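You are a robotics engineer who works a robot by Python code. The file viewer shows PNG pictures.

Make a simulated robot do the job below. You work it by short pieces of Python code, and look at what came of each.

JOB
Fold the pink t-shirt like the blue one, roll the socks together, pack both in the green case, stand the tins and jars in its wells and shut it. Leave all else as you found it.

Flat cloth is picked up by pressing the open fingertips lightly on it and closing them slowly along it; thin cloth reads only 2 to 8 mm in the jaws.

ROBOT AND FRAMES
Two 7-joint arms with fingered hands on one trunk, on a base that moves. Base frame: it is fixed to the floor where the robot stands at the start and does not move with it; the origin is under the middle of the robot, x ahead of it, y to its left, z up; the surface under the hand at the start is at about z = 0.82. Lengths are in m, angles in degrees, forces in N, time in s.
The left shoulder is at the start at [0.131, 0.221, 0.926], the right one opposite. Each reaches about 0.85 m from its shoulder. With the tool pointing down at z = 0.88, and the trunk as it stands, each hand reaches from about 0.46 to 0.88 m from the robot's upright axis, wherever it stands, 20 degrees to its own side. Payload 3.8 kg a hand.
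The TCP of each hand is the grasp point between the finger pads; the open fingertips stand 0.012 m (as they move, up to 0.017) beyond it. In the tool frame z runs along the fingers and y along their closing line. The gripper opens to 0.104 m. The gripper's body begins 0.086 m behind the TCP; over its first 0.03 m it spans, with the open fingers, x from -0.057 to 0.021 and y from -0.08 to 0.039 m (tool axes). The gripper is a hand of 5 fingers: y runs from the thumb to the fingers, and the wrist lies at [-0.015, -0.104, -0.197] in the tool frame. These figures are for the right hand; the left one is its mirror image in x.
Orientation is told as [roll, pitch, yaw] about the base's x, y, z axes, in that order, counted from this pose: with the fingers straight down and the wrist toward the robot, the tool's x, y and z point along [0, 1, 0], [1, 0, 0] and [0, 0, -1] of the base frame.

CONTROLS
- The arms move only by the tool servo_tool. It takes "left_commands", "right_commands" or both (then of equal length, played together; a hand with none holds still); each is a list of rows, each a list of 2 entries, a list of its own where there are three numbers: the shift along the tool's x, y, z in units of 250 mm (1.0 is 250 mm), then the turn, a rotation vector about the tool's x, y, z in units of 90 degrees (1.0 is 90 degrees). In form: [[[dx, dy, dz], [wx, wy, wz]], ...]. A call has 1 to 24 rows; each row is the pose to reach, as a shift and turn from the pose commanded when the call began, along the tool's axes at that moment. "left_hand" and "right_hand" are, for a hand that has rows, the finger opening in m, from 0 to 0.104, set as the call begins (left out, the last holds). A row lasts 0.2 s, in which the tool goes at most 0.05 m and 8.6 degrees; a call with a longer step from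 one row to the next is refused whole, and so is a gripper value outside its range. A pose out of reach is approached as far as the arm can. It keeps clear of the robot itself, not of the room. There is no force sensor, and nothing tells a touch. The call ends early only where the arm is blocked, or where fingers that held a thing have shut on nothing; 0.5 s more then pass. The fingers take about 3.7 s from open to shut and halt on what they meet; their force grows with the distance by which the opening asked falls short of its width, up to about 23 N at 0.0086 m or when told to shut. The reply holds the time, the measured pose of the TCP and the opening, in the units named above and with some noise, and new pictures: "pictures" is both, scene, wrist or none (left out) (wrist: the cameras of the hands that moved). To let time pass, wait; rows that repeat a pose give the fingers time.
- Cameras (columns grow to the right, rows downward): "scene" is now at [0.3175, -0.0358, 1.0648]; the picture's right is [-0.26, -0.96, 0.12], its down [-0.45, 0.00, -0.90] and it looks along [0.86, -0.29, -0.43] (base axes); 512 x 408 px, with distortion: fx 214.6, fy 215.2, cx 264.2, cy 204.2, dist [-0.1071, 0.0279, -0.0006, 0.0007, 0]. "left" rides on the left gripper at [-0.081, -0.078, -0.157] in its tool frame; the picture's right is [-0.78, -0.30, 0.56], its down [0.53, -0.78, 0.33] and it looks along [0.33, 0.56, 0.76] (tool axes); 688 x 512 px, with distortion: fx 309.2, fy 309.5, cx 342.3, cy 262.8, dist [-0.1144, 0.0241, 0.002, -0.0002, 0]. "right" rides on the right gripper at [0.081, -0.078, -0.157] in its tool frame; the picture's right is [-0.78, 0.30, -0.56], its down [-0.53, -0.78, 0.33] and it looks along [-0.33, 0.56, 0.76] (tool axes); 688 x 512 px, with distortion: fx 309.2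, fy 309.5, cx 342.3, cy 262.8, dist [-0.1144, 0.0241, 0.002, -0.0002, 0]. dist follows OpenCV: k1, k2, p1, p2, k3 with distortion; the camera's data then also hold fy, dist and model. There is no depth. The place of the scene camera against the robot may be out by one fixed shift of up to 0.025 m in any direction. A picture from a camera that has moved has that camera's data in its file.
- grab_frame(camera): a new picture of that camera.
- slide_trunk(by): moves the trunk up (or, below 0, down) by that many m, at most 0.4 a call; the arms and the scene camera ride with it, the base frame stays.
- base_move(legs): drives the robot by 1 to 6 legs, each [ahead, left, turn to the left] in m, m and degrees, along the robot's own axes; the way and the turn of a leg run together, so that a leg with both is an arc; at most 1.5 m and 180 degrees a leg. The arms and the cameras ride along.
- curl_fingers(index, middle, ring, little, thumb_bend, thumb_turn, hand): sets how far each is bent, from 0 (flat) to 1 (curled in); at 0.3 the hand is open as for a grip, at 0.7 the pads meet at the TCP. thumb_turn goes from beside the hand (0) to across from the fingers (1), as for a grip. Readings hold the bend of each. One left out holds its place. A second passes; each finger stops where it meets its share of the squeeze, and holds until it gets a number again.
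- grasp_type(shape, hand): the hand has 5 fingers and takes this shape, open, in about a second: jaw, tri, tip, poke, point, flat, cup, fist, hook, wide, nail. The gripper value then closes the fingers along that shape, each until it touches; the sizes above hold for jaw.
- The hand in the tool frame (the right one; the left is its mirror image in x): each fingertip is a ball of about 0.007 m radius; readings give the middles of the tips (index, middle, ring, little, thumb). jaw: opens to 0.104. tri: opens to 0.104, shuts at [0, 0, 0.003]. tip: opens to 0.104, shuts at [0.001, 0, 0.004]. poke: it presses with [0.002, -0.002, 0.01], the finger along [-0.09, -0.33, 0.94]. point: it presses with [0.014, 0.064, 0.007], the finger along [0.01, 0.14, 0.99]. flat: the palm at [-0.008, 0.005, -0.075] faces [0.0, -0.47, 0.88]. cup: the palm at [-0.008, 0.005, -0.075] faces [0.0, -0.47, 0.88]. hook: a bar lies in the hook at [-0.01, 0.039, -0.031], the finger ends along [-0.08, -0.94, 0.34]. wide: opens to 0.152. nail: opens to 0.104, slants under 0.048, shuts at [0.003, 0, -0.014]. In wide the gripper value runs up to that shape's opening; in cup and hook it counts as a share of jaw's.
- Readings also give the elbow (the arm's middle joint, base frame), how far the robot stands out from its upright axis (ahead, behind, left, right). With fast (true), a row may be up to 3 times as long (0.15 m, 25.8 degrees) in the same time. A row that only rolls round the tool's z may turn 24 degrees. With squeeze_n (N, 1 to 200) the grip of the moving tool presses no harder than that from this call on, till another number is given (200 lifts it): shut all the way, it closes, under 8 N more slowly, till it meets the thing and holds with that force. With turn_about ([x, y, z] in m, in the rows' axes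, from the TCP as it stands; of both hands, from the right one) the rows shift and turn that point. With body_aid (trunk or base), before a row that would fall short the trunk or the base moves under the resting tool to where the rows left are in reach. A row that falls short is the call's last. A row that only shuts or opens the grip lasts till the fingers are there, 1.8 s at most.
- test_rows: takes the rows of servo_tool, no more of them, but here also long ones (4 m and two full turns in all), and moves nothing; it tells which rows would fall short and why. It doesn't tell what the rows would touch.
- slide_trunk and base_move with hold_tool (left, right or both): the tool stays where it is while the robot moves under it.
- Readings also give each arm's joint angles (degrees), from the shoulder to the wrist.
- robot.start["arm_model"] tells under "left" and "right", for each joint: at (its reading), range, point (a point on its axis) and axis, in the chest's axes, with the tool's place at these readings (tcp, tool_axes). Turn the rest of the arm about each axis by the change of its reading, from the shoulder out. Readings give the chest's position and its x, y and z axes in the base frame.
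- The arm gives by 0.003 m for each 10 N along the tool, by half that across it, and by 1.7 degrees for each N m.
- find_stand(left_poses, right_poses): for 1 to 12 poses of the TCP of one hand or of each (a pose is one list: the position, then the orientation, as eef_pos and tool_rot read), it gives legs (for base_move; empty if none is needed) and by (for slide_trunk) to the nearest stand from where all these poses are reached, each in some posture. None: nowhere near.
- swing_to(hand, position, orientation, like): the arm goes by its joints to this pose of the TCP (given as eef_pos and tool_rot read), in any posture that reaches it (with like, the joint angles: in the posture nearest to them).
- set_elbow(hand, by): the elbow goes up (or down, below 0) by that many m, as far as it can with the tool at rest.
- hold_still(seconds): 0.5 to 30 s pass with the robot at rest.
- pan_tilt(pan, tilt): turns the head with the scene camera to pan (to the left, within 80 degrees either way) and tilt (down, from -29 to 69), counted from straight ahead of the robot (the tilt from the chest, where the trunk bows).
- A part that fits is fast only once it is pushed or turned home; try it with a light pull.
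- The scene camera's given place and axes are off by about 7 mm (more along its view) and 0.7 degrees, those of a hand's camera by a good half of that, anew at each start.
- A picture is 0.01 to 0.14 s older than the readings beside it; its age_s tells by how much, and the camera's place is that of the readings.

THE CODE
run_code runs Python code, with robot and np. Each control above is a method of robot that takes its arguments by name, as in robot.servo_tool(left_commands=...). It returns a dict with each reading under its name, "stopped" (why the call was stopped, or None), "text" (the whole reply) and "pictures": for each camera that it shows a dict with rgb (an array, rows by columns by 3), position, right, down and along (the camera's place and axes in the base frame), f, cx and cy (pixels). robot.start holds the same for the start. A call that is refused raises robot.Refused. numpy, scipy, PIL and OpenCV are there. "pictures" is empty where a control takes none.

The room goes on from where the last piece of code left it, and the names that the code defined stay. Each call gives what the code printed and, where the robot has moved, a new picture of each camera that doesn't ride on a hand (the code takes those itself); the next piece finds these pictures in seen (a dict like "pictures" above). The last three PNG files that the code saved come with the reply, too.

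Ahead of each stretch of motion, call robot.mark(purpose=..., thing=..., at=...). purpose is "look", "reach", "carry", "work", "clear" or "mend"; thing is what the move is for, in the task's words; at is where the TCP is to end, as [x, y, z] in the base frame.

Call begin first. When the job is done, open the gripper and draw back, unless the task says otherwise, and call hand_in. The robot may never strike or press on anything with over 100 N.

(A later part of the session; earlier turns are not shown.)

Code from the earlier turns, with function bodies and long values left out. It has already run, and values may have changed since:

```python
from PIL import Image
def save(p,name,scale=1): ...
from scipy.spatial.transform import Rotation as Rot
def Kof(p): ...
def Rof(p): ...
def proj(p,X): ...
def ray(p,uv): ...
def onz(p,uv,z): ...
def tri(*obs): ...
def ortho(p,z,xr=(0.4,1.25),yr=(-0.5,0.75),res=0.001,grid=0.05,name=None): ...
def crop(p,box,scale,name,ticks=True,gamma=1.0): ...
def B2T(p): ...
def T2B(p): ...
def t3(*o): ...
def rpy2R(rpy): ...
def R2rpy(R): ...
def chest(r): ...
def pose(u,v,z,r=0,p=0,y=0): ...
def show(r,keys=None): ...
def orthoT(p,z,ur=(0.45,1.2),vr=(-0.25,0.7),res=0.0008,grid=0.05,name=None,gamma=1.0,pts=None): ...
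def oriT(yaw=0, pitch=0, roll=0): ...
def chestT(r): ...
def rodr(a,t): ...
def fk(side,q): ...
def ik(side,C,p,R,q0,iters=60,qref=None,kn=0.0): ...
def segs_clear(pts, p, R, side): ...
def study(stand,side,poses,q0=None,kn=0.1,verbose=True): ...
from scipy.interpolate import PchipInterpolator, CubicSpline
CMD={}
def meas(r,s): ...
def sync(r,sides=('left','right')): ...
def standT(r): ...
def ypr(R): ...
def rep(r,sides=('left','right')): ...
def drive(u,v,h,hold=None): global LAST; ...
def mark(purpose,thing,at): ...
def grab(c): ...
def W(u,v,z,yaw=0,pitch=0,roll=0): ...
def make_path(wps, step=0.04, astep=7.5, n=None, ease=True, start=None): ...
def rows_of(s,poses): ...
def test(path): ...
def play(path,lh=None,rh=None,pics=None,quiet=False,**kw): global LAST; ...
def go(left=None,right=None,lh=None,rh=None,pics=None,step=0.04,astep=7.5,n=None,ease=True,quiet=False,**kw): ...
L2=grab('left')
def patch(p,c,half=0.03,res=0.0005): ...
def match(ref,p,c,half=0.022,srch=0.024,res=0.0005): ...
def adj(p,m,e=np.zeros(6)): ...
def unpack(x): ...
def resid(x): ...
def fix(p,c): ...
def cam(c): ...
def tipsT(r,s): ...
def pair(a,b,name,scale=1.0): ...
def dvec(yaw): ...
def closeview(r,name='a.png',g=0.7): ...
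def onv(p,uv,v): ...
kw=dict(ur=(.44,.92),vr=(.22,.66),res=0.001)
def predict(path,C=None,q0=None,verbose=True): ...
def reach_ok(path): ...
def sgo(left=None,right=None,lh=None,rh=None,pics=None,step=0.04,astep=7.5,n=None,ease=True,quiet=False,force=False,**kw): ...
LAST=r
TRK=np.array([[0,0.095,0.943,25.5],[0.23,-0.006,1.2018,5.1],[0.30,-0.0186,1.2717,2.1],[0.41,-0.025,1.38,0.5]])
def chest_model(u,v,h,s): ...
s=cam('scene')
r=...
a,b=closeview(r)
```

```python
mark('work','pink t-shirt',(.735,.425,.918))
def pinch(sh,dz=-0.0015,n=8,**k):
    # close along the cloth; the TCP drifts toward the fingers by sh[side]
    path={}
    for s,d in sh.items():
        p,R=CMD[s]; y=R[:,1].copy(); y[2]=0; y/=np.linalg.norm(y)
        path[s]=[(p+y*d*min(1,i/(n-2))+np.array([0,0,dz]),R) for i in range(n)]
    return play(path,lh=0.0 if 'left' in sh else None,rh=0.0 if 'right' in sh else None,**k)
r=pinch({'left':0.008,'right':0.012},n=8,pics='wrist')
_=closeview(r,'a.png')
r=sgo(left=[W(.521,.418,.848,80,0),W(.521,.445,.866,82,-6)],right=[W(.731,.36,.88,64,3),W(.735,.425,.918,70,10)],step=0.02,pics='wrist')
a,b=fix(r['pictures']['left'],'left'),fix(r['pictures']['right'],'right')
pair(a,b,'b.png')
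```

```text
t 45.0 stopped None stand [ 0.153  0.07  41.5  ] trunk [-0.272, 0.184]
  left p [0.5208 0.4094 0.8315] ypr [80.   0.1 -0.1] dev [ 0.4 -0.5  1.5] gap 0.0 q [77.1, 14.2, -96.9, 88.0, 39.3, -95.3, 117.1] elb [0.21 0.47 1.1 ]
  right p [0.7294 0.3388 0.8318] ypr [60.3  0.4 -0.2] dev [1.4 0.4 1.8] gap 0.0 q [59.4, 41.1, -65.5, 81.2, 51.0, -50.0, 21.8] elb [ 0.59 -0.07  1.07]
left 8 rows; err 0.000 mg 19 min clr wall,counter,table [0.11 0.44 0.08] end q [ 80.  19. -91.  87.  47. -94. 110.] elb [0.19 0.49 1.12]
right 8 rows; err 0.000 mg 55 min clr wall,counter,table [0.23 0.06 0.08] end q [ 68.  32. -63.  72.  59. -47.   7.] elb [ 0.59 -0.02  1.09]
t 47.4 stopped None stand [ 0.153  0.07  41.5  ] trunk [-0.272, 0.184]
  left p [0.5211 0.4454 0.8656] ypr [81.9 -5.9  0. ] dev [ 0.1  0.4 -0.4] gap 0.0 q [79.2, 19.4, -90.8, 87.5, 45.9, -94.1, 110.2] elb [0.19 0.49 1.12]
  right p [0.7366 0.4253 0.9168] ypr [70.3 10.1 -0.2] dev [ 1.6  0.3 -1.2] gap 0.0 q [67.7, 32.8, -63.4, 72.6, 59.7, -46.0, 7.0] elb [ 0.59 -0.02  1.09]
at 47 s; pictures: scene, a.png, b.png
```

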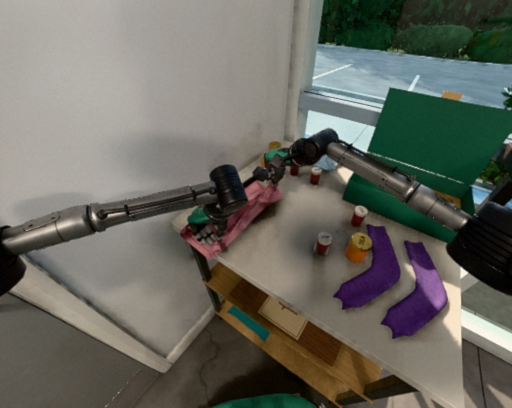

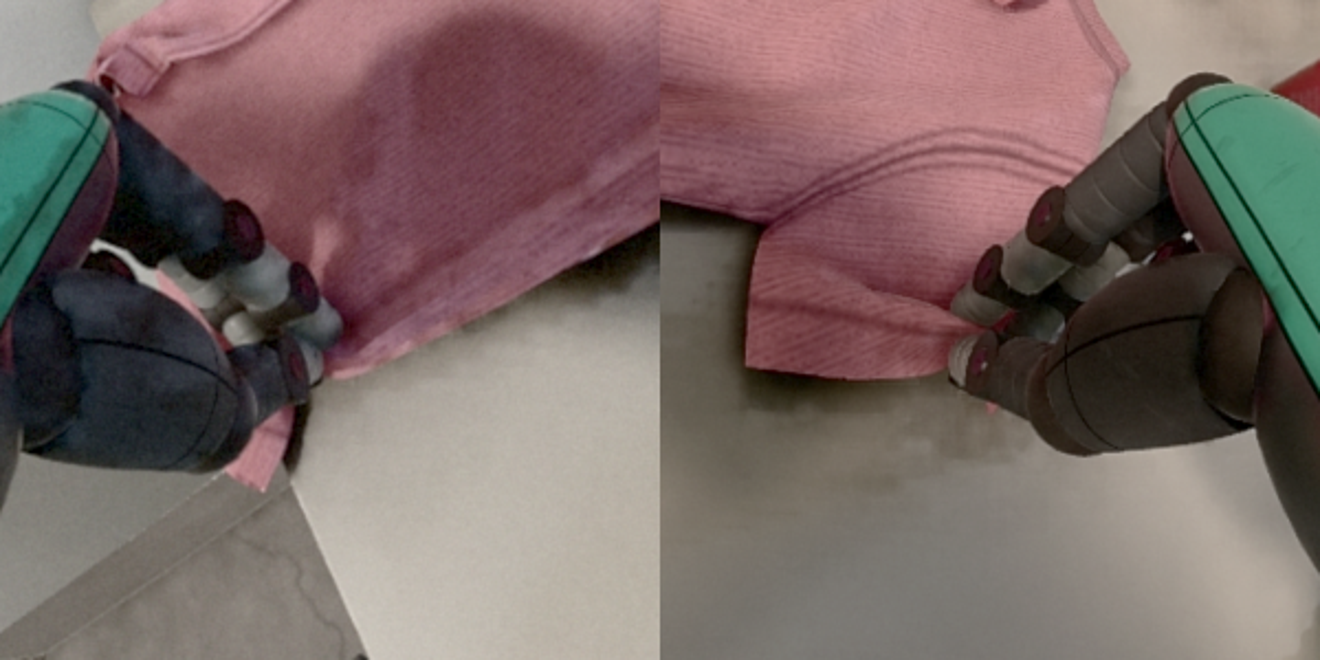

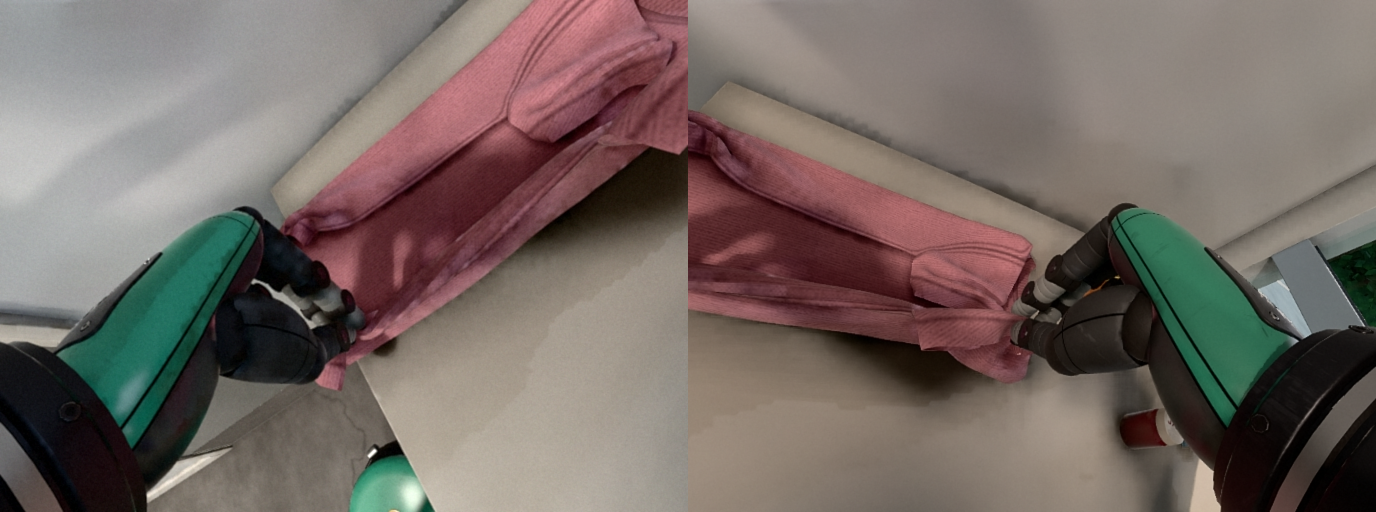

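```python
mark('work','pink t-shirt',(.739,.525,.853))
r=sgo(left=[W(.521,.470,.860,84,-18),W(.522,.487,.843,84,-26)],right=[W(.738,.485,.90,76,18),W(.739,.527,.852,78,22)],step=0.02,pics='wrist')
a,b=fix(r['pictures']['left'],'left'),fix(r['pictures']['right'],'right')
pair(a,b,'a.png')
s=cam('scene'); Image.fromarray(np.hstack([orthoT(a,0.83,**kw),orthoT(b,0.83,**kw),orthoT(s,0.83,**kw)])).save('c.png')
```

```text
left 8 rows; err 0.000 mg 21 min clr wall,counter,table [0.1  0.51 0.09] end q [ 76.  22. -82.  71.  62. -85.  92.] elb [0.18 0.49 1.11]
right 8 rows; err 0.000 mg 25 min clr wall,counter,table [0.15 0.11 0.08] end q [ 67.   6. -54.  28.  88. -27. -47.] elb [0.53 0.1  1.08]
t 49.5 stopped None stand [ 0.153  0.07  41.5  ] trunk [-0.272, 0.184]
  left p [0.5227 0.4879 0.8424] ypr [ 84.1 -26.2  -0. ] dev [ 0.7  0.9 -0.6] gap 0.0 q [76.2, 21.7, -83.0, 70.5, 62.6, -84.3, 92.3] elb [0.18 0.49 1.11]
  right p [0.7397 0.5272 0.8508] ypr [78.4 22.1  0. ] dev [ 0.7  0.2 -1.2] gap 0.0 q [67.5, 4.8, -51.2, 25.7, 88.4, -28.1, -49.7] elb [0.53 0.1  1.08]
at 49 s; pictures: scene, a.png, c.png
```

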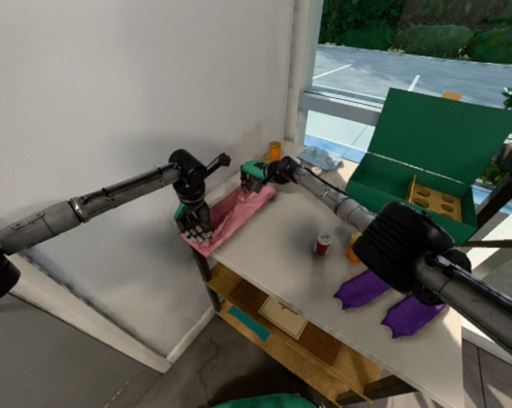

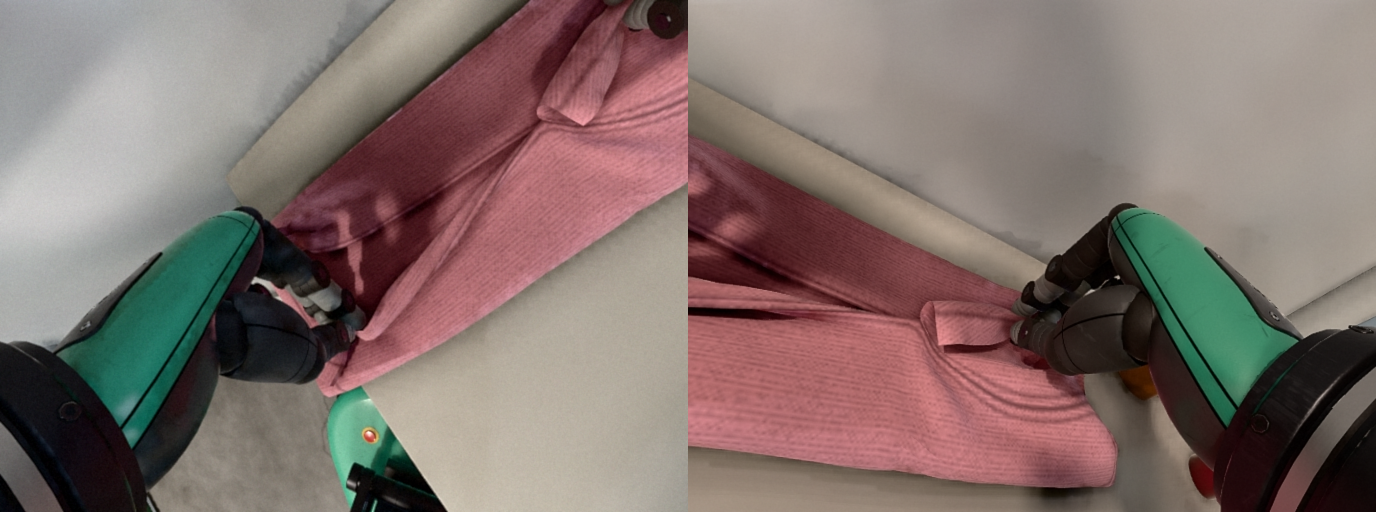

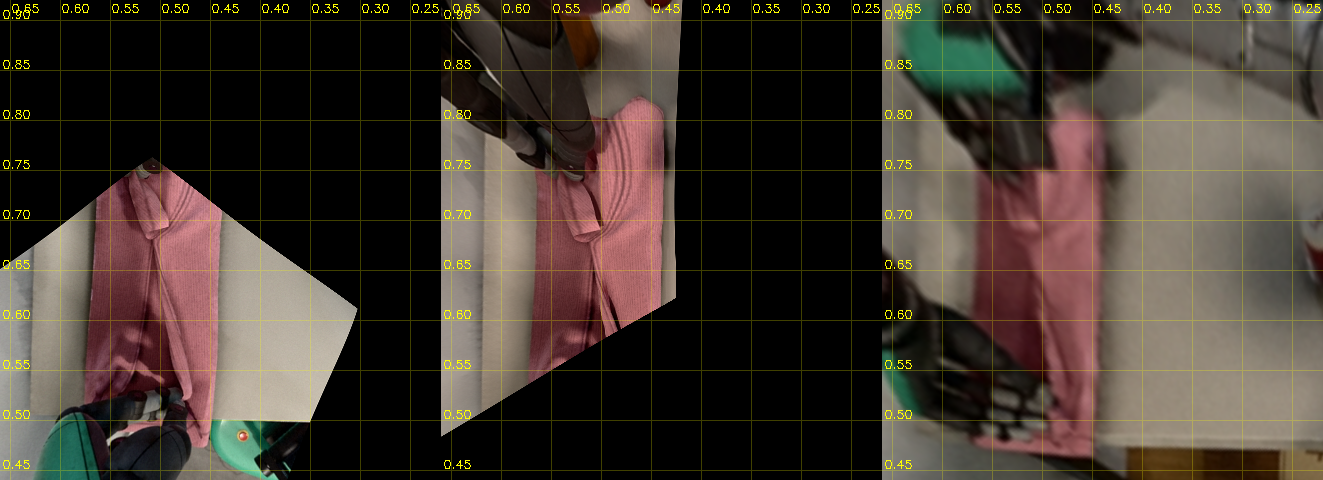

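```python
for yw in (5,15,25):
    path=make_path({'left':[W(.52,.49,.88,80,-20),W(.49,.50,.93,45,10),W(.465,.51,.87,yw,35),W(.48,.51,.825,yw,35),W(.47,.51,.99,yw,30),W(.58,.505,.97,yw,15),W(.66,.50,.85,yw,5)]})
    C=chestT(LAST); q=np.array(LAST['left_joint angles']); print('yaw',yw)
    for i,(p,R) in enumerate(path['left']):
        q,err,pts=ik('left',C,p,R,q)
        if i%3==0 or i==len(path['left'])-1: print('  ',p.round(2),'%.3f'%err,q.round(0),pts[3].round(2),np.round(segs_clear(pts,p,R,'left'),2))
```

```text
yaw 5
   [0.52 0.49 0.86] 0.000 [ 78.  23. -84.  75.  61. -86.  93.] [0.18 0.5  1.12] [0.09 0.59 0.11]
   [0.51 0.49 0.91] 0.000 [ 84.  30. -88.  93.  50. -86.  91.] [0.15 0.52 1.15] [0.07 0.54 0.16]
   [0.49 0.5  0.93] 0.000 [ 85.  41. -93. 109.  36. -77.  85.] [0.1  0.54 1.15] [0.06 0.52 0.17]
   [0.48 0.5  0.92] 0.000 [ 82.  54. -97. 119.  18. -55.  82.] [0.03 0.55 1.15] [0.05 0.55 0.16]
   [0.47 0.51 0.9 ] 0.000 [ 72.  64. -96. 116.  -9. -25.  88.] [-0.02  0.54  1.13] [0.06 0.62 0.14]
   [0.48 0.51 0.84] 0.000 [ 51.  58. -79. 103. -40. -11. 104.] [-0.02  0.52  1.08] [0.08 0.64 0.09]
   [0.47 0.51 0.96] 0.000 [  93.   67. -110.  118.    0.  -16.   84.] [-0.03  0.54  1.18] [0.05 0.64 0.2 ]
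   [0.56 0.51 0.98] 0.000 [ 121.   36. -135.  100.   44.  -13.   72.] [0.1  0.53 1.29] [0.07 0.59 0.21]
   [0.64 0.5  0.9 ] 0.000 [ 107.   13. -133.   67.  108.  -16.   16.] [0.22 0.48 1.24] [0.1  0.55 0.14]
   [0.66 0.5  0.85] 0.000 [  95.    7. -127.   52.  112.  -20.    4.] [0.24 0.46 1.18] [0.1  0.54 0.09]
yaw 15
   [0.52 0.49 0.86] 0.000 [ 78.  23. -84.  75.  61. -86.  93.] [0.18 0.5  1.12] [0.09 0.59 0.11]
   [0.51 0.49 0.91] 0.000 [ 84.  30. -88.  93.  50. -86.  91.] [0.15 0.52 1.15] [0.07 0.54 0.16]
   [0.49 0.5  0.93] 0.000 [ 85.  41. -93. 109.  36. -77.  85.] [0.1  0.54 1.15] [0.06 0.52 0.17]
   [0.48 0.5  0.92] 0.000 [ 82.  54. -98. 119.  15. -57.  84.] [0.03 0.55 1.15] [0.05 0.55 0.16]
   [0.47 0.51 0.88] 0.000 [ 66.  62. -95. 115. -27. -31. 101.] [-0.02  0.53  1.12] [0.06 0.61 0.13]
   [0.48 0.51 0.88] 0.000 [ 68.  61. -96. 114. -23. -30.  99.] [-0.01  0.54  1.12] [0.06 0.61 0.12]
   [0.48 0.51 0.99] 0.000 [  94.   64. -104.  122.   19.  -33.   74.] [-0.02  0.55  1.19] [0.05 0.6  0.22]
   [0.59 0.5  0.96] 0.000 [ 103.   34. -111.   92.   54.  -35.   56.] [0.13 0.53 1.22] [0.06 0.55 0.2 ]
   [0.66 0.5  0.87] 0.000 [  92.   13. -113.   60.   73.  -30.   38.] [0.22 0.48 1.17] [0.12 0.53 0.11]
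   [0.66 0.5  0.85] 0.000 [  90.   10. -113.   55.   75.  -29.   35.] [0.23 0.47 1.16] [0.12 0.53 0.09]
yaw 25
   [0.52 0.49 0.86] 0.000 [ 78.  23. -84.  75.  61. -86.  93.] [0.18 0.5  1.12] [0.09 0.59 0.11]
   [0.51 0.49 0.91] 0.000 [ 84.  30. -88.  93.  50. -86.  90.] [0.15 0.52 1.14] [0.07 0.54 0.16]
   [0.49 0.5  0.93] 0.000 [ 85.  41. -93. 109.  36. -76.  85.] [0.1  0.54 1.15] [0.06 0.52 0.17]
   [0.48 0.51 0.92] 0.000 [ 80.  53. -98. 120.  10. -59.  88.] [0.03 0.54 1.14] [0.05 0.55 0.15]
   [0.47 0.51 0.84] 0.000 [  65.   55. -100.  111.  -30.  -45.  107.] [0.01 0.53 1.1 ] [0.06 0.58 0.09]
   [0.47 0.51 0.92] 0.000 [  76.   60. -100.  121.  -11.  -46.   95.] [-0.    0.54  1.14] [0.05 0.58 0.16]
   [0.52 0.51 0.98] 0.000 [ 92.  52. -99. 116.  25. -50.  75.] [0.05 0.55 1.18] [0.05 0.56 0.21]
   [0.62 0.5  0.94] 0.000 [  93.   26. -101.   82.   49.  -47.   60.] [0.17 0.51 1.18] [0.08 0.52 0.17]
   [0.66 0.5  0.85] 0.000 [  85.   11. -102.   57.   56.  -40.   51.] [0.23 0.47 1.14] [0.12 0.51 0.09]
at 49 s; pictures: none, as the robot has not moved
```

```python
L2f=fix(L2,'left')
for v in (0.6,0.65,0.7): print(v,onv(L2f,(372/1.2,603/1.2),v),onv(L2f,(280/1.2,595/1.2),v),onv(L2f,(250/1.2,575/1.2),v))
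crop(L2f,(130,380,490,512),3.5,'b.png',gamma=0.8)
mark('clear','pink t-shirt',(.68,.28,1.0))
r=sgo(left=[W(.522,.492,.850,84,-26)],right=[W(.740,.532,.862,78,22)],n=6,ease=False,lh=0.024,rh=0.028,quiet=True)
r=sgo(left=[W(.52,.493,.885,82,-20),W(.495,.49,.93,55,5)],right=[W(.738,.525,.90,78,22),W(.66,.30,.99,80,10)],step=0.04,pics='wrist')
a,b=fix(r['pictures']['left'],'left'),fix(r['pictures']['right'],'right')
pair(a,b,'a.png')
s=cam('scene'); Image.fromarray(np.hstack([orthoT(a,0.83,**kw),orthoT(b,0.83,**kw),orthoT(s,0.83,**kw)])).save('c.png')
```

```text
0.6 [0.145 0.6   1.037] [0.19  0.6   1.183] [0.215 0.6   1.221]
0.65 [0.095 0.65  0.957] [0.149 0.65  1.133] [0.178 0.65  1.179]
0.7 [0.044 0.7   0.876] [0.107 0.7   1.082] [0.142 0.7   1.137]
left 9 rows; err 0.000 mg 25 min clr wall,counter,table [0.06 0.51 0.12] end q [ 86.  37. -93. 108.  38. -82.  90.] elb [0.12 0.54 1.16]
right 9 rows; err 0.000 mg 32 min clr wall,counter,table [0.14 0.04 0.11] end q [ 65.  62. -60. 111.  72. -51.   7.] elb [ 0.6  -0.16  1.13]
t 53.6 stopped None stand [ 0.153  0.07  41.5  ] trunk [-0.272, 0.184]
  left p [0.4954 0.4905 0.9289] ypr [55.1  5.1 -0.2] dev [ 0.4  0.5 -1.1] gap 0.0252 q [85.6, 37.6, -92.8, 108.0, 37.7, -82.0, 90.2] elb [0.11 0.54 1.15]
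  right p [0.6617 0.3    0.9879] ypr [80.2  9.9  0. ] dev [ 1.7 -0.  -2.1] gap 0.0285 q [64.1, 61.4, -59.1, 110.2, 72.7, -50.9, 6.6] elb [ 0.6  -0.16  1.13]
at 54 s; pictures: scene, b.png, a.png, c.png
```

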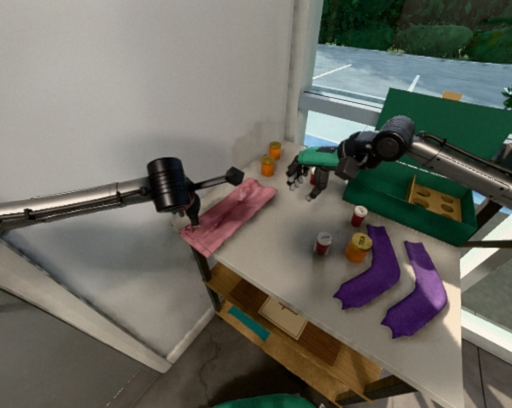

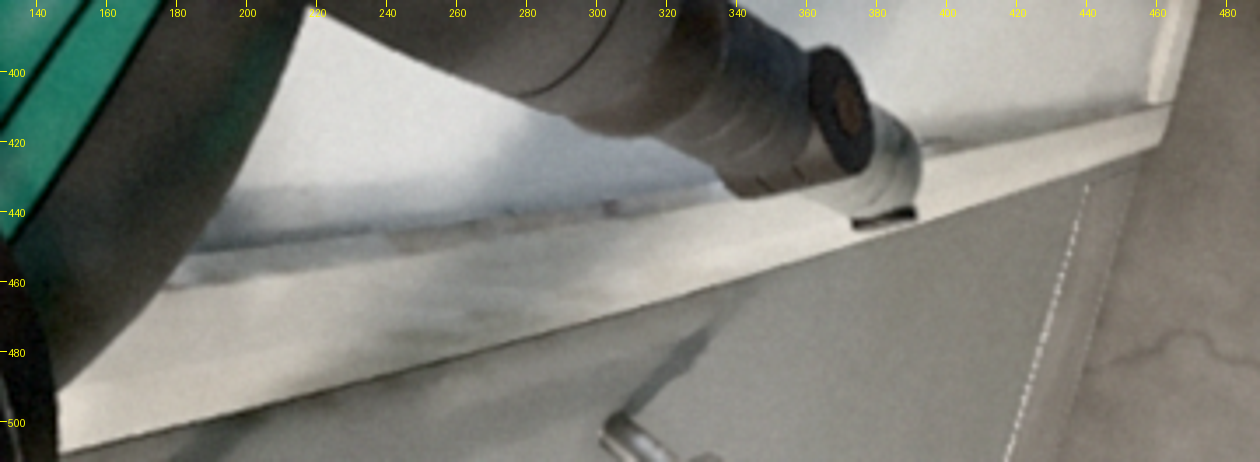

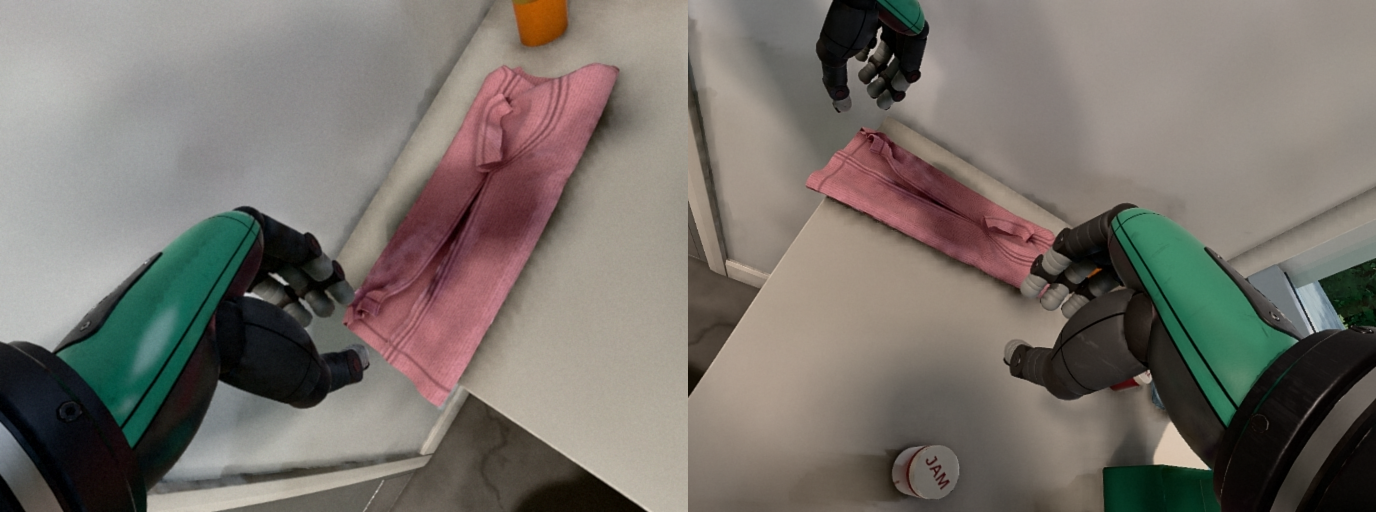

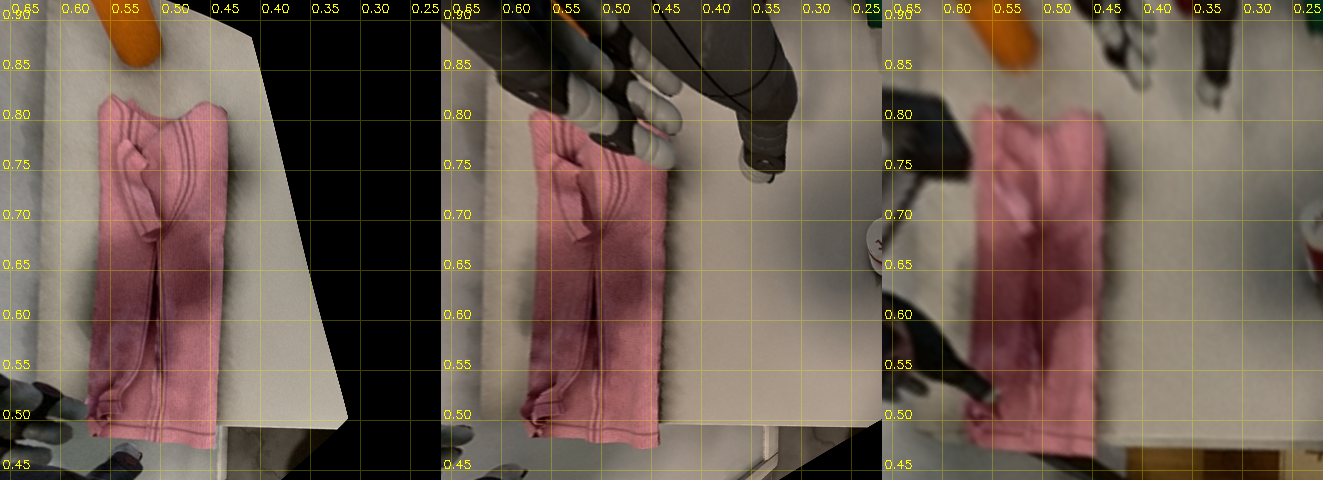

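```python
def at_tool(pt,tl,yaw,pitch=0,roll=0):
    R=oriT(yaw,pitch,roll); return (np.array(pt,float)-R@np.array(tl,float),R)
g=at_tool((.511,.502,.838),(0,.032,.004),3,33); print(g[0])
mark('reach','pink t-shirt',g[0])
r=sgo(left=[W(.465,.50,.89,18,27),(g[0]+[-.004,0,.025],g[1]),(g[0]+[0,0,.004],g[1])],lh=0.05,step=0.03,pics='wrist')
a=fix(r['pictures']['left'],'left'); b=cam('right')
print(tipsT(r,'left').round(3))
crop(a,(200,150,560,480),3,'a.png',gamma=0.8); crop(b,(40,60,260,260),4,'b.png',gamma=0.8)
```

```text
[0.482  0.5005 0.8239]
left 10 rows; err 0.000 mg 22 min clr wall,counter,table [0.05 0.52 0.08] end q [ 53.  56. -83. 101. -42. -10. 106.] elb [-0.01  0.52  1.08]
t 56.1 stopped None stand [ 0.153  0.07  41.5  ] trunk [-0.272, 0.184]
  left p [0.4822 0.5008 0.827 ] ypr [ 3.1 32.9  0. ] dev [ 0.2  0.3 -0.9] gap 0.0488 q [52.5, 56.3, -82.2, 101.0, -40.0, -10.1, 104.2] elb [-0.01  0.52  1.07]
[[0.512 0.496 0.841]
 [0.51  0.513 0.841]
 [0.508 0.53  0.844]
 [0.503 0.544 0.856]
 [0.457 0.499 0.806]]
at 56 s; pictures: scene, a.png, b.png
```

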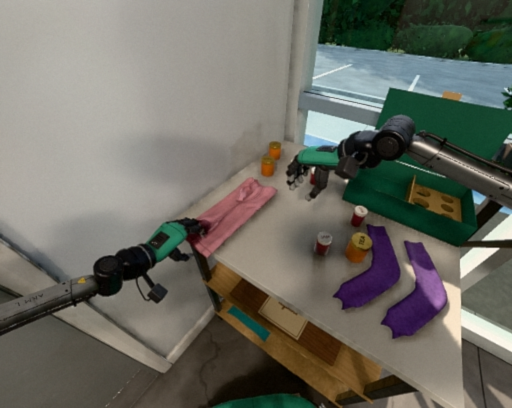

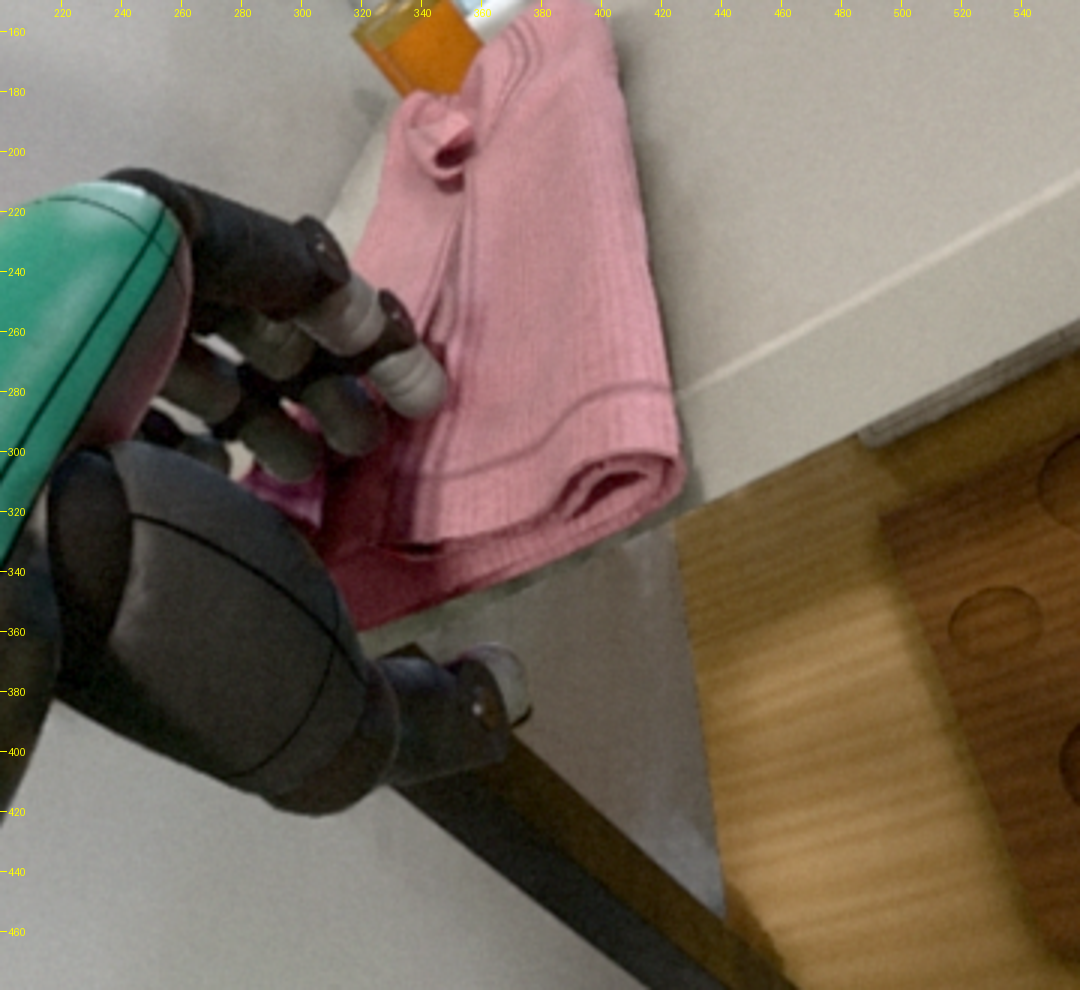

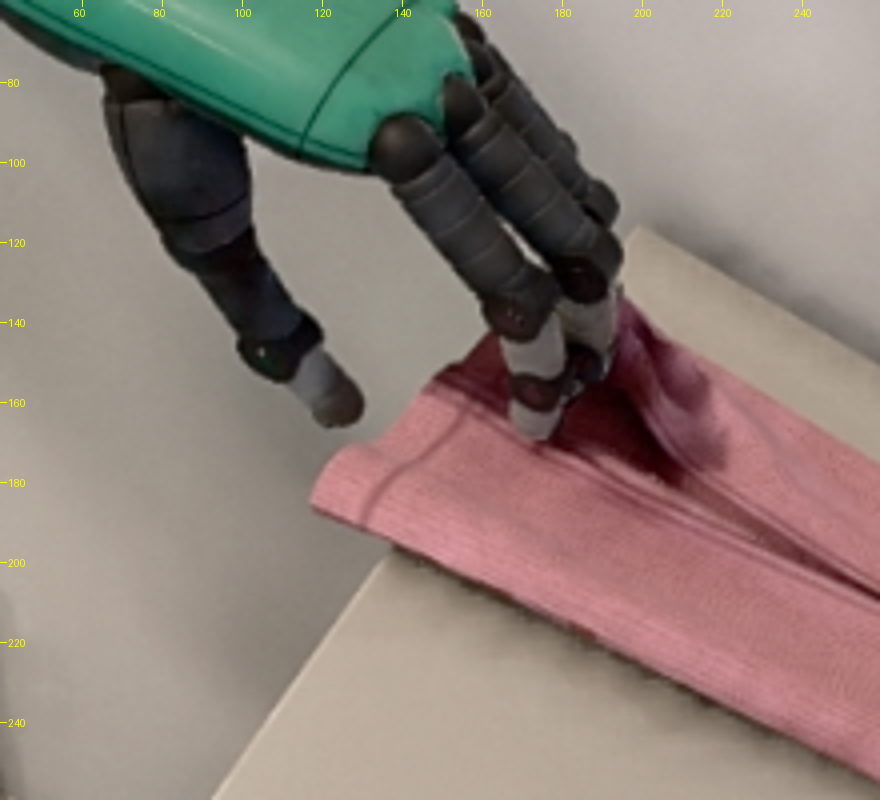

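```python
mark('work','pink t-shirt',(.493,.498,.838))
r=sgo(left=[at_tool((.511,.499,.8345),(0,.032,.004),3,33)],n=2,ease=False,quiet=True); rep(r,['left'])
N=10
path={'left':[at_tool((.511-.012*min(1,(i+1)/8),.499,.834),(0,max(.004,.032-.0031*(i+1.5)),.004),3,33) for i in range(N)]}
r=play(path,lh=0.0,pics='wrist'); print(tipsT(r,'left').round(3))
a=fix(r['pictures']['left'],'left'); b=cam('right')
crop(a,(200,150,560,480),2.5,'a.png',gamma=0.8); crop(b,(40,60,260,260),4,'b.png',gamma=0.8)
```

```text
t 56.8 stopped None stand [ 0.153  0.07  41.5  ] trunk [-0.272, 0.184]
  left p [0.4824 0.4985 0.8201] ypr [ 3.2 32.9  0. ] dev [ 0.3  1.  -0.3] gap 0.0488 q [50.5, 55.5, -80.8, 100.4, -41.4, -10.2, 104.5] elb [-0.01  0.52  1.07]
t 59.3 stopped None stand [ 0.153  0.07  41.5  ] trunk [-0.272, 0.184]
  left p [0.4937 0.4987 0.8345] ypr [ 3.1 32.9  0. ] dev [ 0.2  0.  -0.7] gap 0.0 q [56.5, 55.1, -85.5, 100.8, -35.7, -11.4, 102.0] elb [-0.    0.52  1.08]
[[0.499 0.493 0.834]
 [0.499 0.511 0.831]
 [0.492 0.526 0.832]
 [0.487 0.542 0.846]
 [0.488 0.498 0.824]]
at 60 s; pictures: scene, a.png, b.png
```

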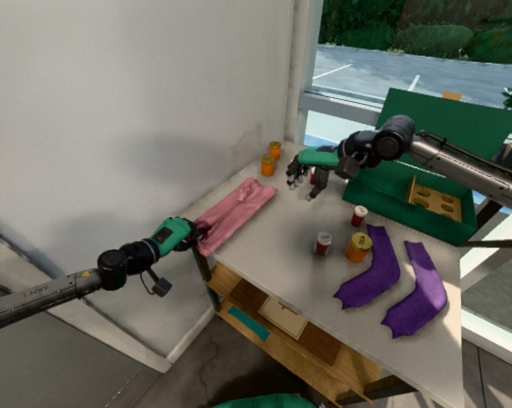

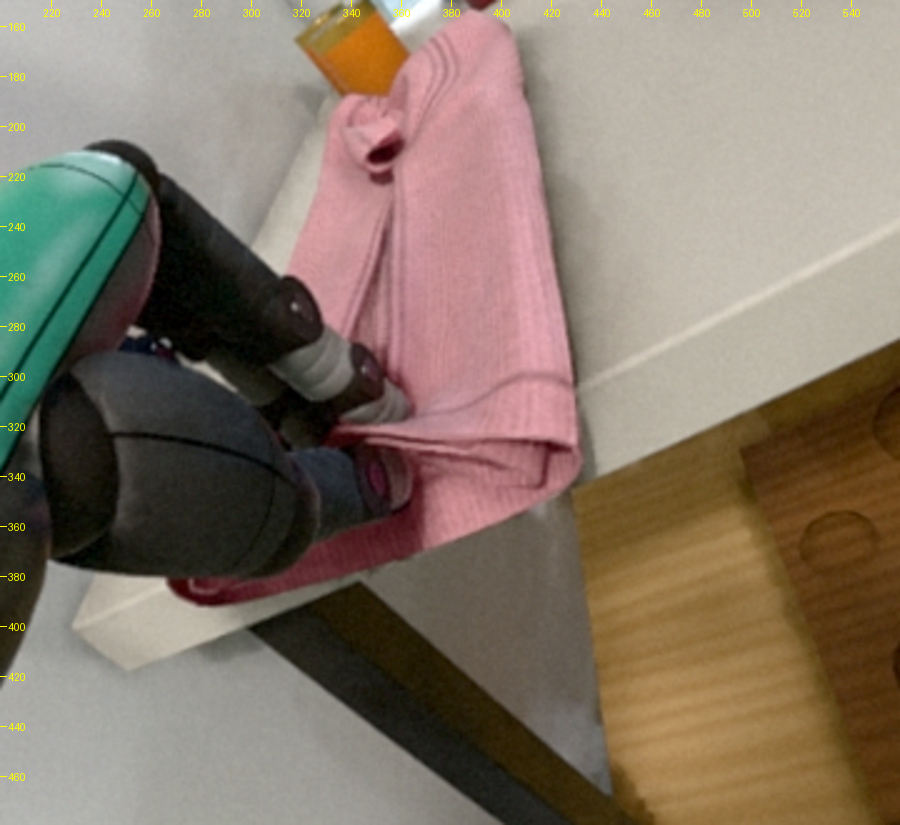

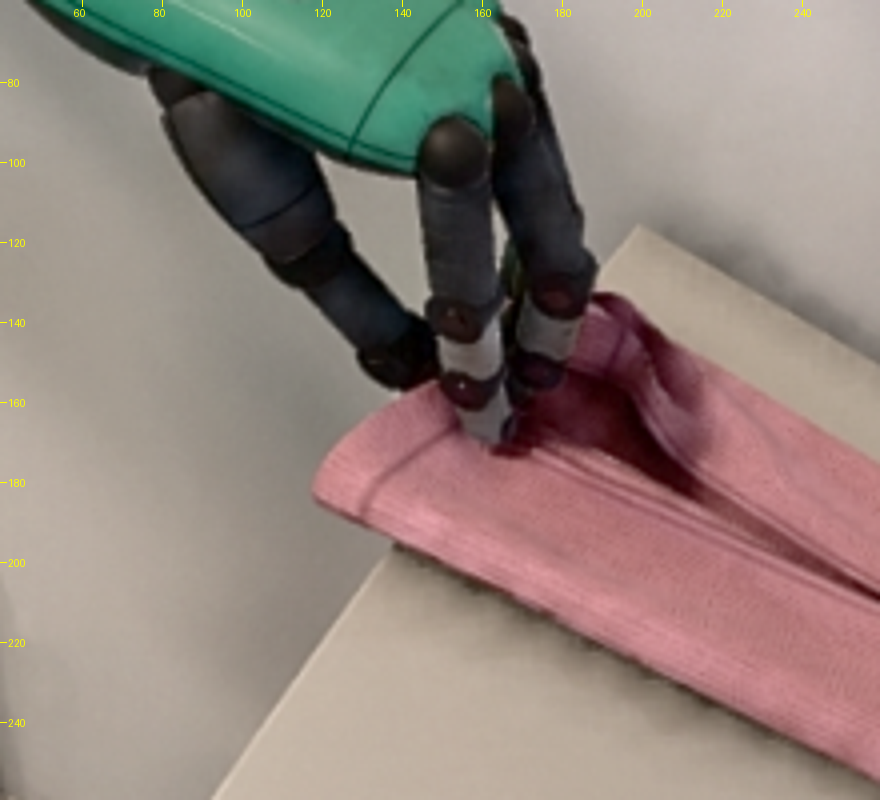

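```python
mark('mend','pink t-shirt',(.47,.498,.81))
r=sgo(left=[W(.467,.498,.836,3,33)],step=0.012,quiet=True)
N=12; seq=[]
for i in range(N):
    t=(i+1)/N; op=min(.0425,.004+.0028*(i+1)+.004*t)
    pt=33+22*np.clip((t-0.4)/0.6,0,1)
    seq.append(at_tool((.473+.017*np.clip((t-0.5)/0.5,0,1),.498,.836+.006*np.sin(np.pi*t)),(0,op,.004),3,pt))
path={'left':seq}; assert predict(path) and reach_ok(path)
r=play(path,lh=0.07,pics='wrist'); print(tipsT(r,'left').round(3))
a=fix(r['pictures']['left'],'left'); b=cam('right')
crop(a,(200,150,560,480),2.5,'a.png',gamma=0.8); crop(b,(20,60,260,280),4,'b.png',gamma=0.8)
```

```text
left 12 rows; err 0.000 mg 36 min clr wall,counter,table [0.07 0.64 0.09] end q [ -1.  14.  -6.  89. -60.  35.  71.] elb [-0.01  0.31  0.91]
t 64.3 stopped None stand [ 0.153  0.07  41.5  ] trunk [-0.272, 0.184]
  left p [0.4629 0.4971 0.8035] ypr [ 3.  54.8  0.3] dev [ 0.   0.6 -0.7] gap 0.0722 q [-1.3, 13.0, -4.9, 88.8, -61.5, 35.2, 71.7] elb [-0.01  0.3   0.91]
[[0.491 0.492 0.836]
 [0.49  0.51  0.835]
 [0.486 0.527 0.838]
 [0.474 0.54  0.846]
 [0.442 0.496 0.766]]
at 64 s; pictures: scene, a.png, b.png
```

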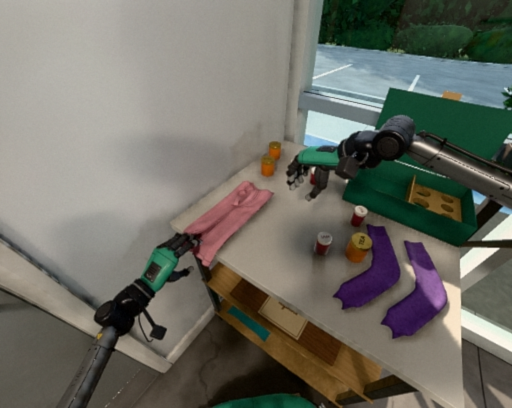

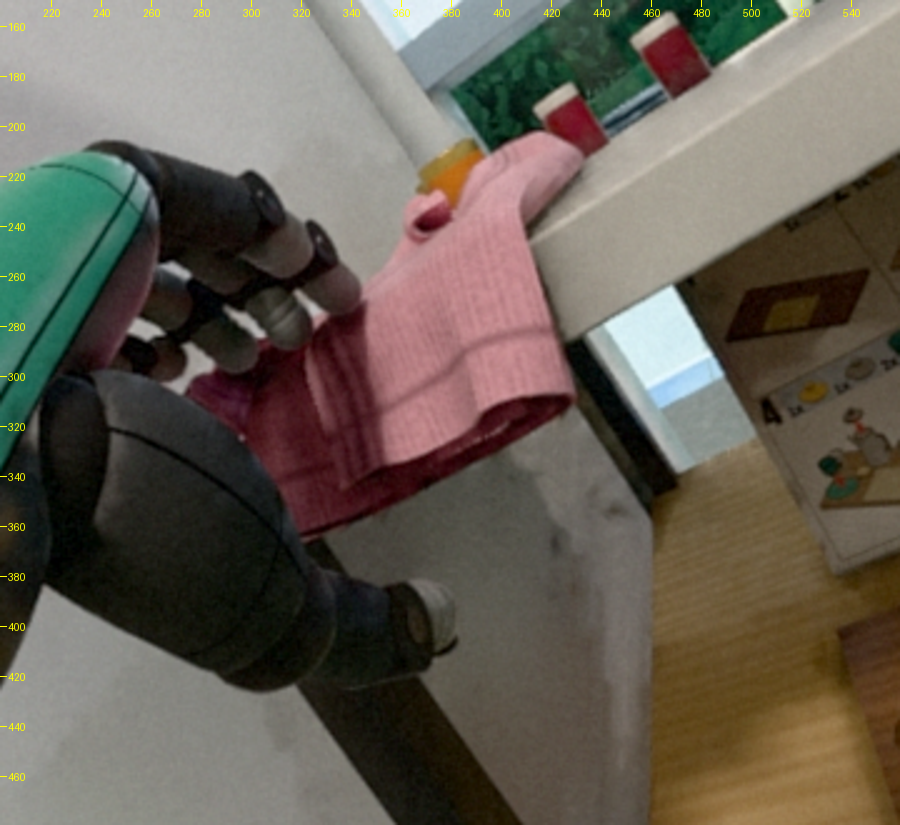

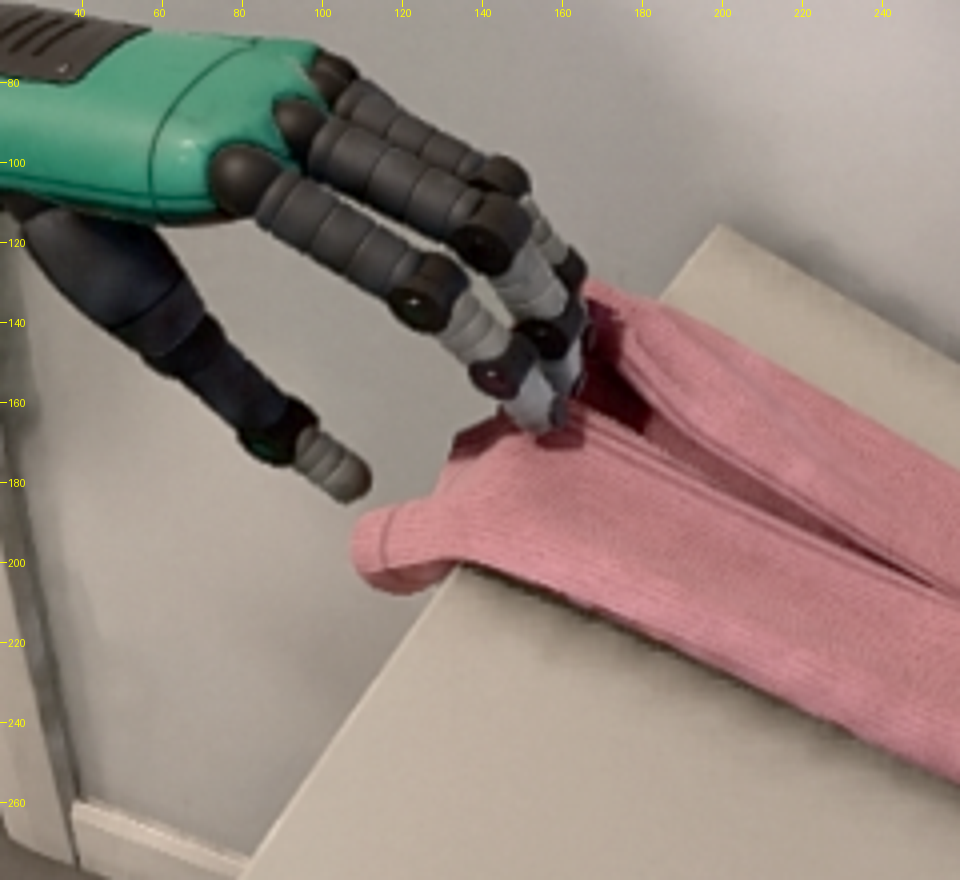

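```python
for uv in [(321,365),(335,358),(350,350),(365,342),(385,331),(428,310),(338,344)]:
    print(uv,[onv(a,uv,v) for v in (0.50,)], 'line', onv(a,uv,0.47))
print('corner',t3((a,(428,309)),(b,(118,206))))
print('table edge',[B2T(onz(a,uv,0.82)).round(3) for uv in [(415,245),(480,196),(530,160)]],[B2T(onz(b,uv,0.82)).round(3) for uv in [(133,203),(80,278),(199,116)]])
print('thumb px',proj(a,T2B(tipsT(LAST,'left'))))
```

```text
(321, 365) [array([0.424, 0.5  , 0.797])] line [0.384 0.47  0.808]
(335, 358) [array([0.438, 0.5  , 0.793])] line [0.393 0.47  0.805]
(350, 350) [array([0.456, 0.5  , 0.788])] line [0.405 0.47  0.802]
(365, 342) [array([0.478, 0.5  , 0.782])] line [0.42  0.47  0.798]
(385, 331) [array([0.516, 0.5  , 0.771])] line [0.446 0.47  0.791]
(428, 310) [array([0.664, 0.5  , 0.728])] line [0.547 0.47  0.761]
(338, 344) [array([0.449, 0.5  , 0.796])] line [0.4   0.47  0.808]
corner (array([0.4748, 0.4517, 0.7824]), [0.0007, 0.0007])
table edge [array([0.453, 0.433, 0.82 ]), array([0.5  , 0.391, 0.82 ]), array([0.53, 0.35, 0.82])] [array([0.495, 0.438, 0.82 ]), array([0.493, 0.338, 0.82 ]), array([0.498, 0.633, 0.82 ])]
thumb px [[334.7631 264.1648]
 [315.4882 277.8771]
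 [294.6022 288.2379]
 [266.9185 292.6155]
 [368.5923 390.6784]]
at 64 s; pictures: none, as the robot has not moved
```

```python
TH_=(0,-.0435,.003)
r=sgo(left=[at_tool((.462,.497,.762),TH_,3,68),at_tool((.489,.497,.765),TH_,3,80)],step=0.02,pics='wrist'); print(tipsT(r,'left').round(3))
a=fix(r['pictures']['left'],'left'); b=cam('right')
crop(a,(200,150,560,480),2.5,'a.png',gamma=0.8); crop(b,(20,60,260,280),3,'b.png',gamma=0.8)
```

```text
left 5 rows; err 0.000 mg 21 min clr wall,counter,table [0.1  0.67 0.06] end q [ 13.  -2.   6.  56. -44.  68.  42.] elb [0.09 0.3  0.91]
t 65.7 stopped None stand [ 0.153  0.07  41.5  ] trunk [-0.272, 0.184]
  left p [0.4948 0.4981 0.8076] ypr [ 2.2 80.1  0.7] dev [ 1.2  0.9 -0.8] gap 0.0722 q [12.9, 4.7, -4.4, 55.8, -30.9, 64.8, 36.8] elb [0.07 0.32 0.91]
[[0.507 0.492 0.849]
 [0.506 0.51  0.848]
 [0.501 0.527 0.849]
 [0.487 0.54  0.852]
 [0.491 0.498 0.765]]
at 66 s; pictures: scene, a.png, b.png
```

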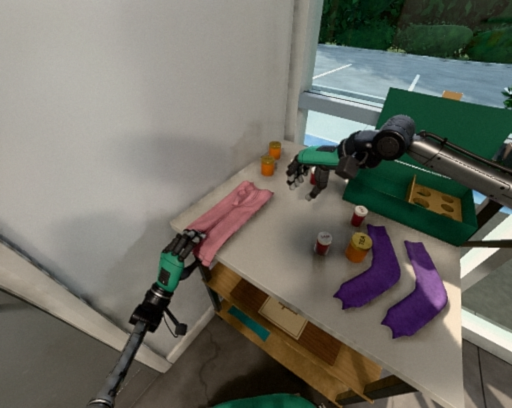

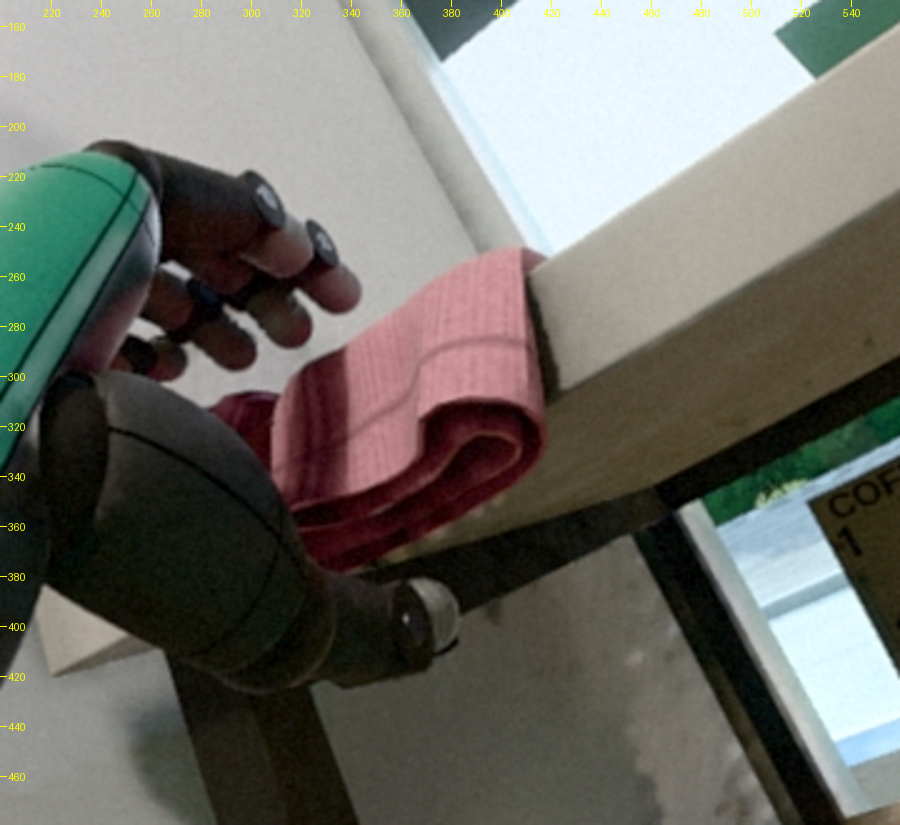

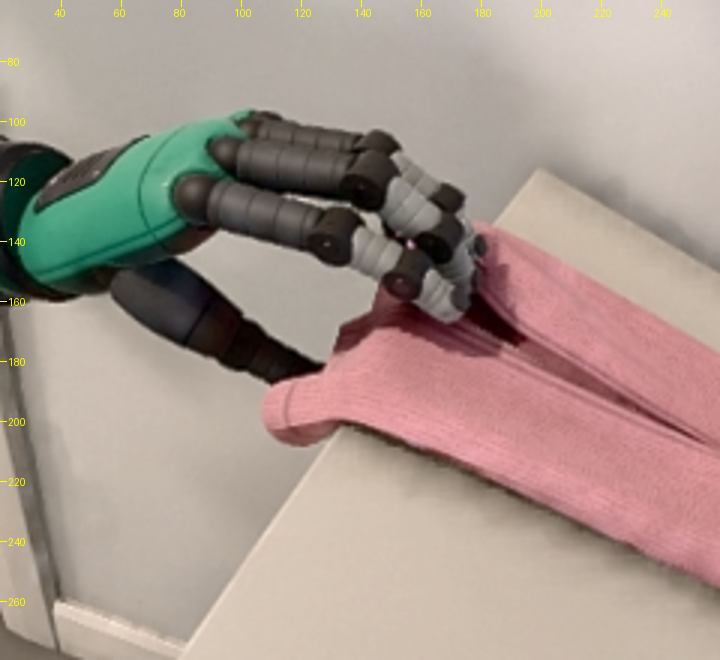

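```python
def onu(p,uv,u):
    d=B2T(ray(p,uv)); o=B2T(p['position']); return (o+d*(u-o[0])/d[0]).round(4)
print('top',[onu(a,uv,.495) for uv in [(420,252),(480,211),(550,165)]])
print('bottom',[onu(a,uv,.495) for uv in [(426,304),(480,273),(555,227)]])
print('low layer',[onv(a,uv,.497) for uv in [(350,372),(360,367),(370,361),(380,355)]])
print('mid layer',[onv(a,uv,.497) for uv in [(330,360),(340,357),(350,353)]])
```

```text
top [array([0.495 , 0.4356, 0.8183]), array([0.495 , 0.3977, 0.8188]), array([0.495 , 0.3583, 0.8184])]
bottom [array([0.495 , 0.447 , 0.7919]), array([0.495 , 0.415 , 0.7915]), array([0.495 , 0.3747, 0.7916])]
low layer [array([0.479, 0.497, 0.778]), array([0.491, 0.497, 0.779]), array([0.505, 0.497, 0.781]), array([0.522, 0.497, 0.783])]
mid layer [array([0.465, 0.497, 0.786]), array([0.475, 0.497, 0.786]), array([0.487, 0.497, 0.788])]
at 66 s; pictures: none, as the robot has not moved
```

```python
r=sgo(left=[at_tool((.499,.497,.768),TH_,3,84),at_tool((.497,.497,.781),TH_,3,85),at_tool((.478,.497,.786),TH_,3,85)],step=0.008,quiet=True)
p,R=CMD['left']; print(p)
r=play({'left':[(p+np.array([-.003,0,.002])*min(1,(i+1)/8),R) for i in range(14)]},lh=0.0,pics='wrist'); print(tipsT(r,'left').round(3))
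a=fix(r['pictures']['left'],'left'); b=cam('right')
crop(a,(200,150,560,480),2.5,'a.png',gamma=0.7); crop(b,(20,60,260,280),3,'b.png',gamma=0.8)
```

```text
[0.4788 0.497  0.8296]
t 73.3 stopped None stand [ 0.153  0.07  41.5  ] trunk [-0.272, 0.184]
  left p [0.4763 0.4977 0.8309] ypr [ 1.5 85.1  1.5] dev [ 0.5  0.7 -0.7] gap 0.0 q [10.9, 9.4, -10.2, 59.8, -19.9, 66.4, 33.4] elb [0.05 0.33 0.91]
[[0.481 0.49  0.832]
 [0.482 0.505 0.831]
 [0.475 0.525 0.83 ]
 [0.466 0.539 0.873]
 [0.478 0.497 0.819]]
at 73 s; pictures: scene, a.png, b.png
```

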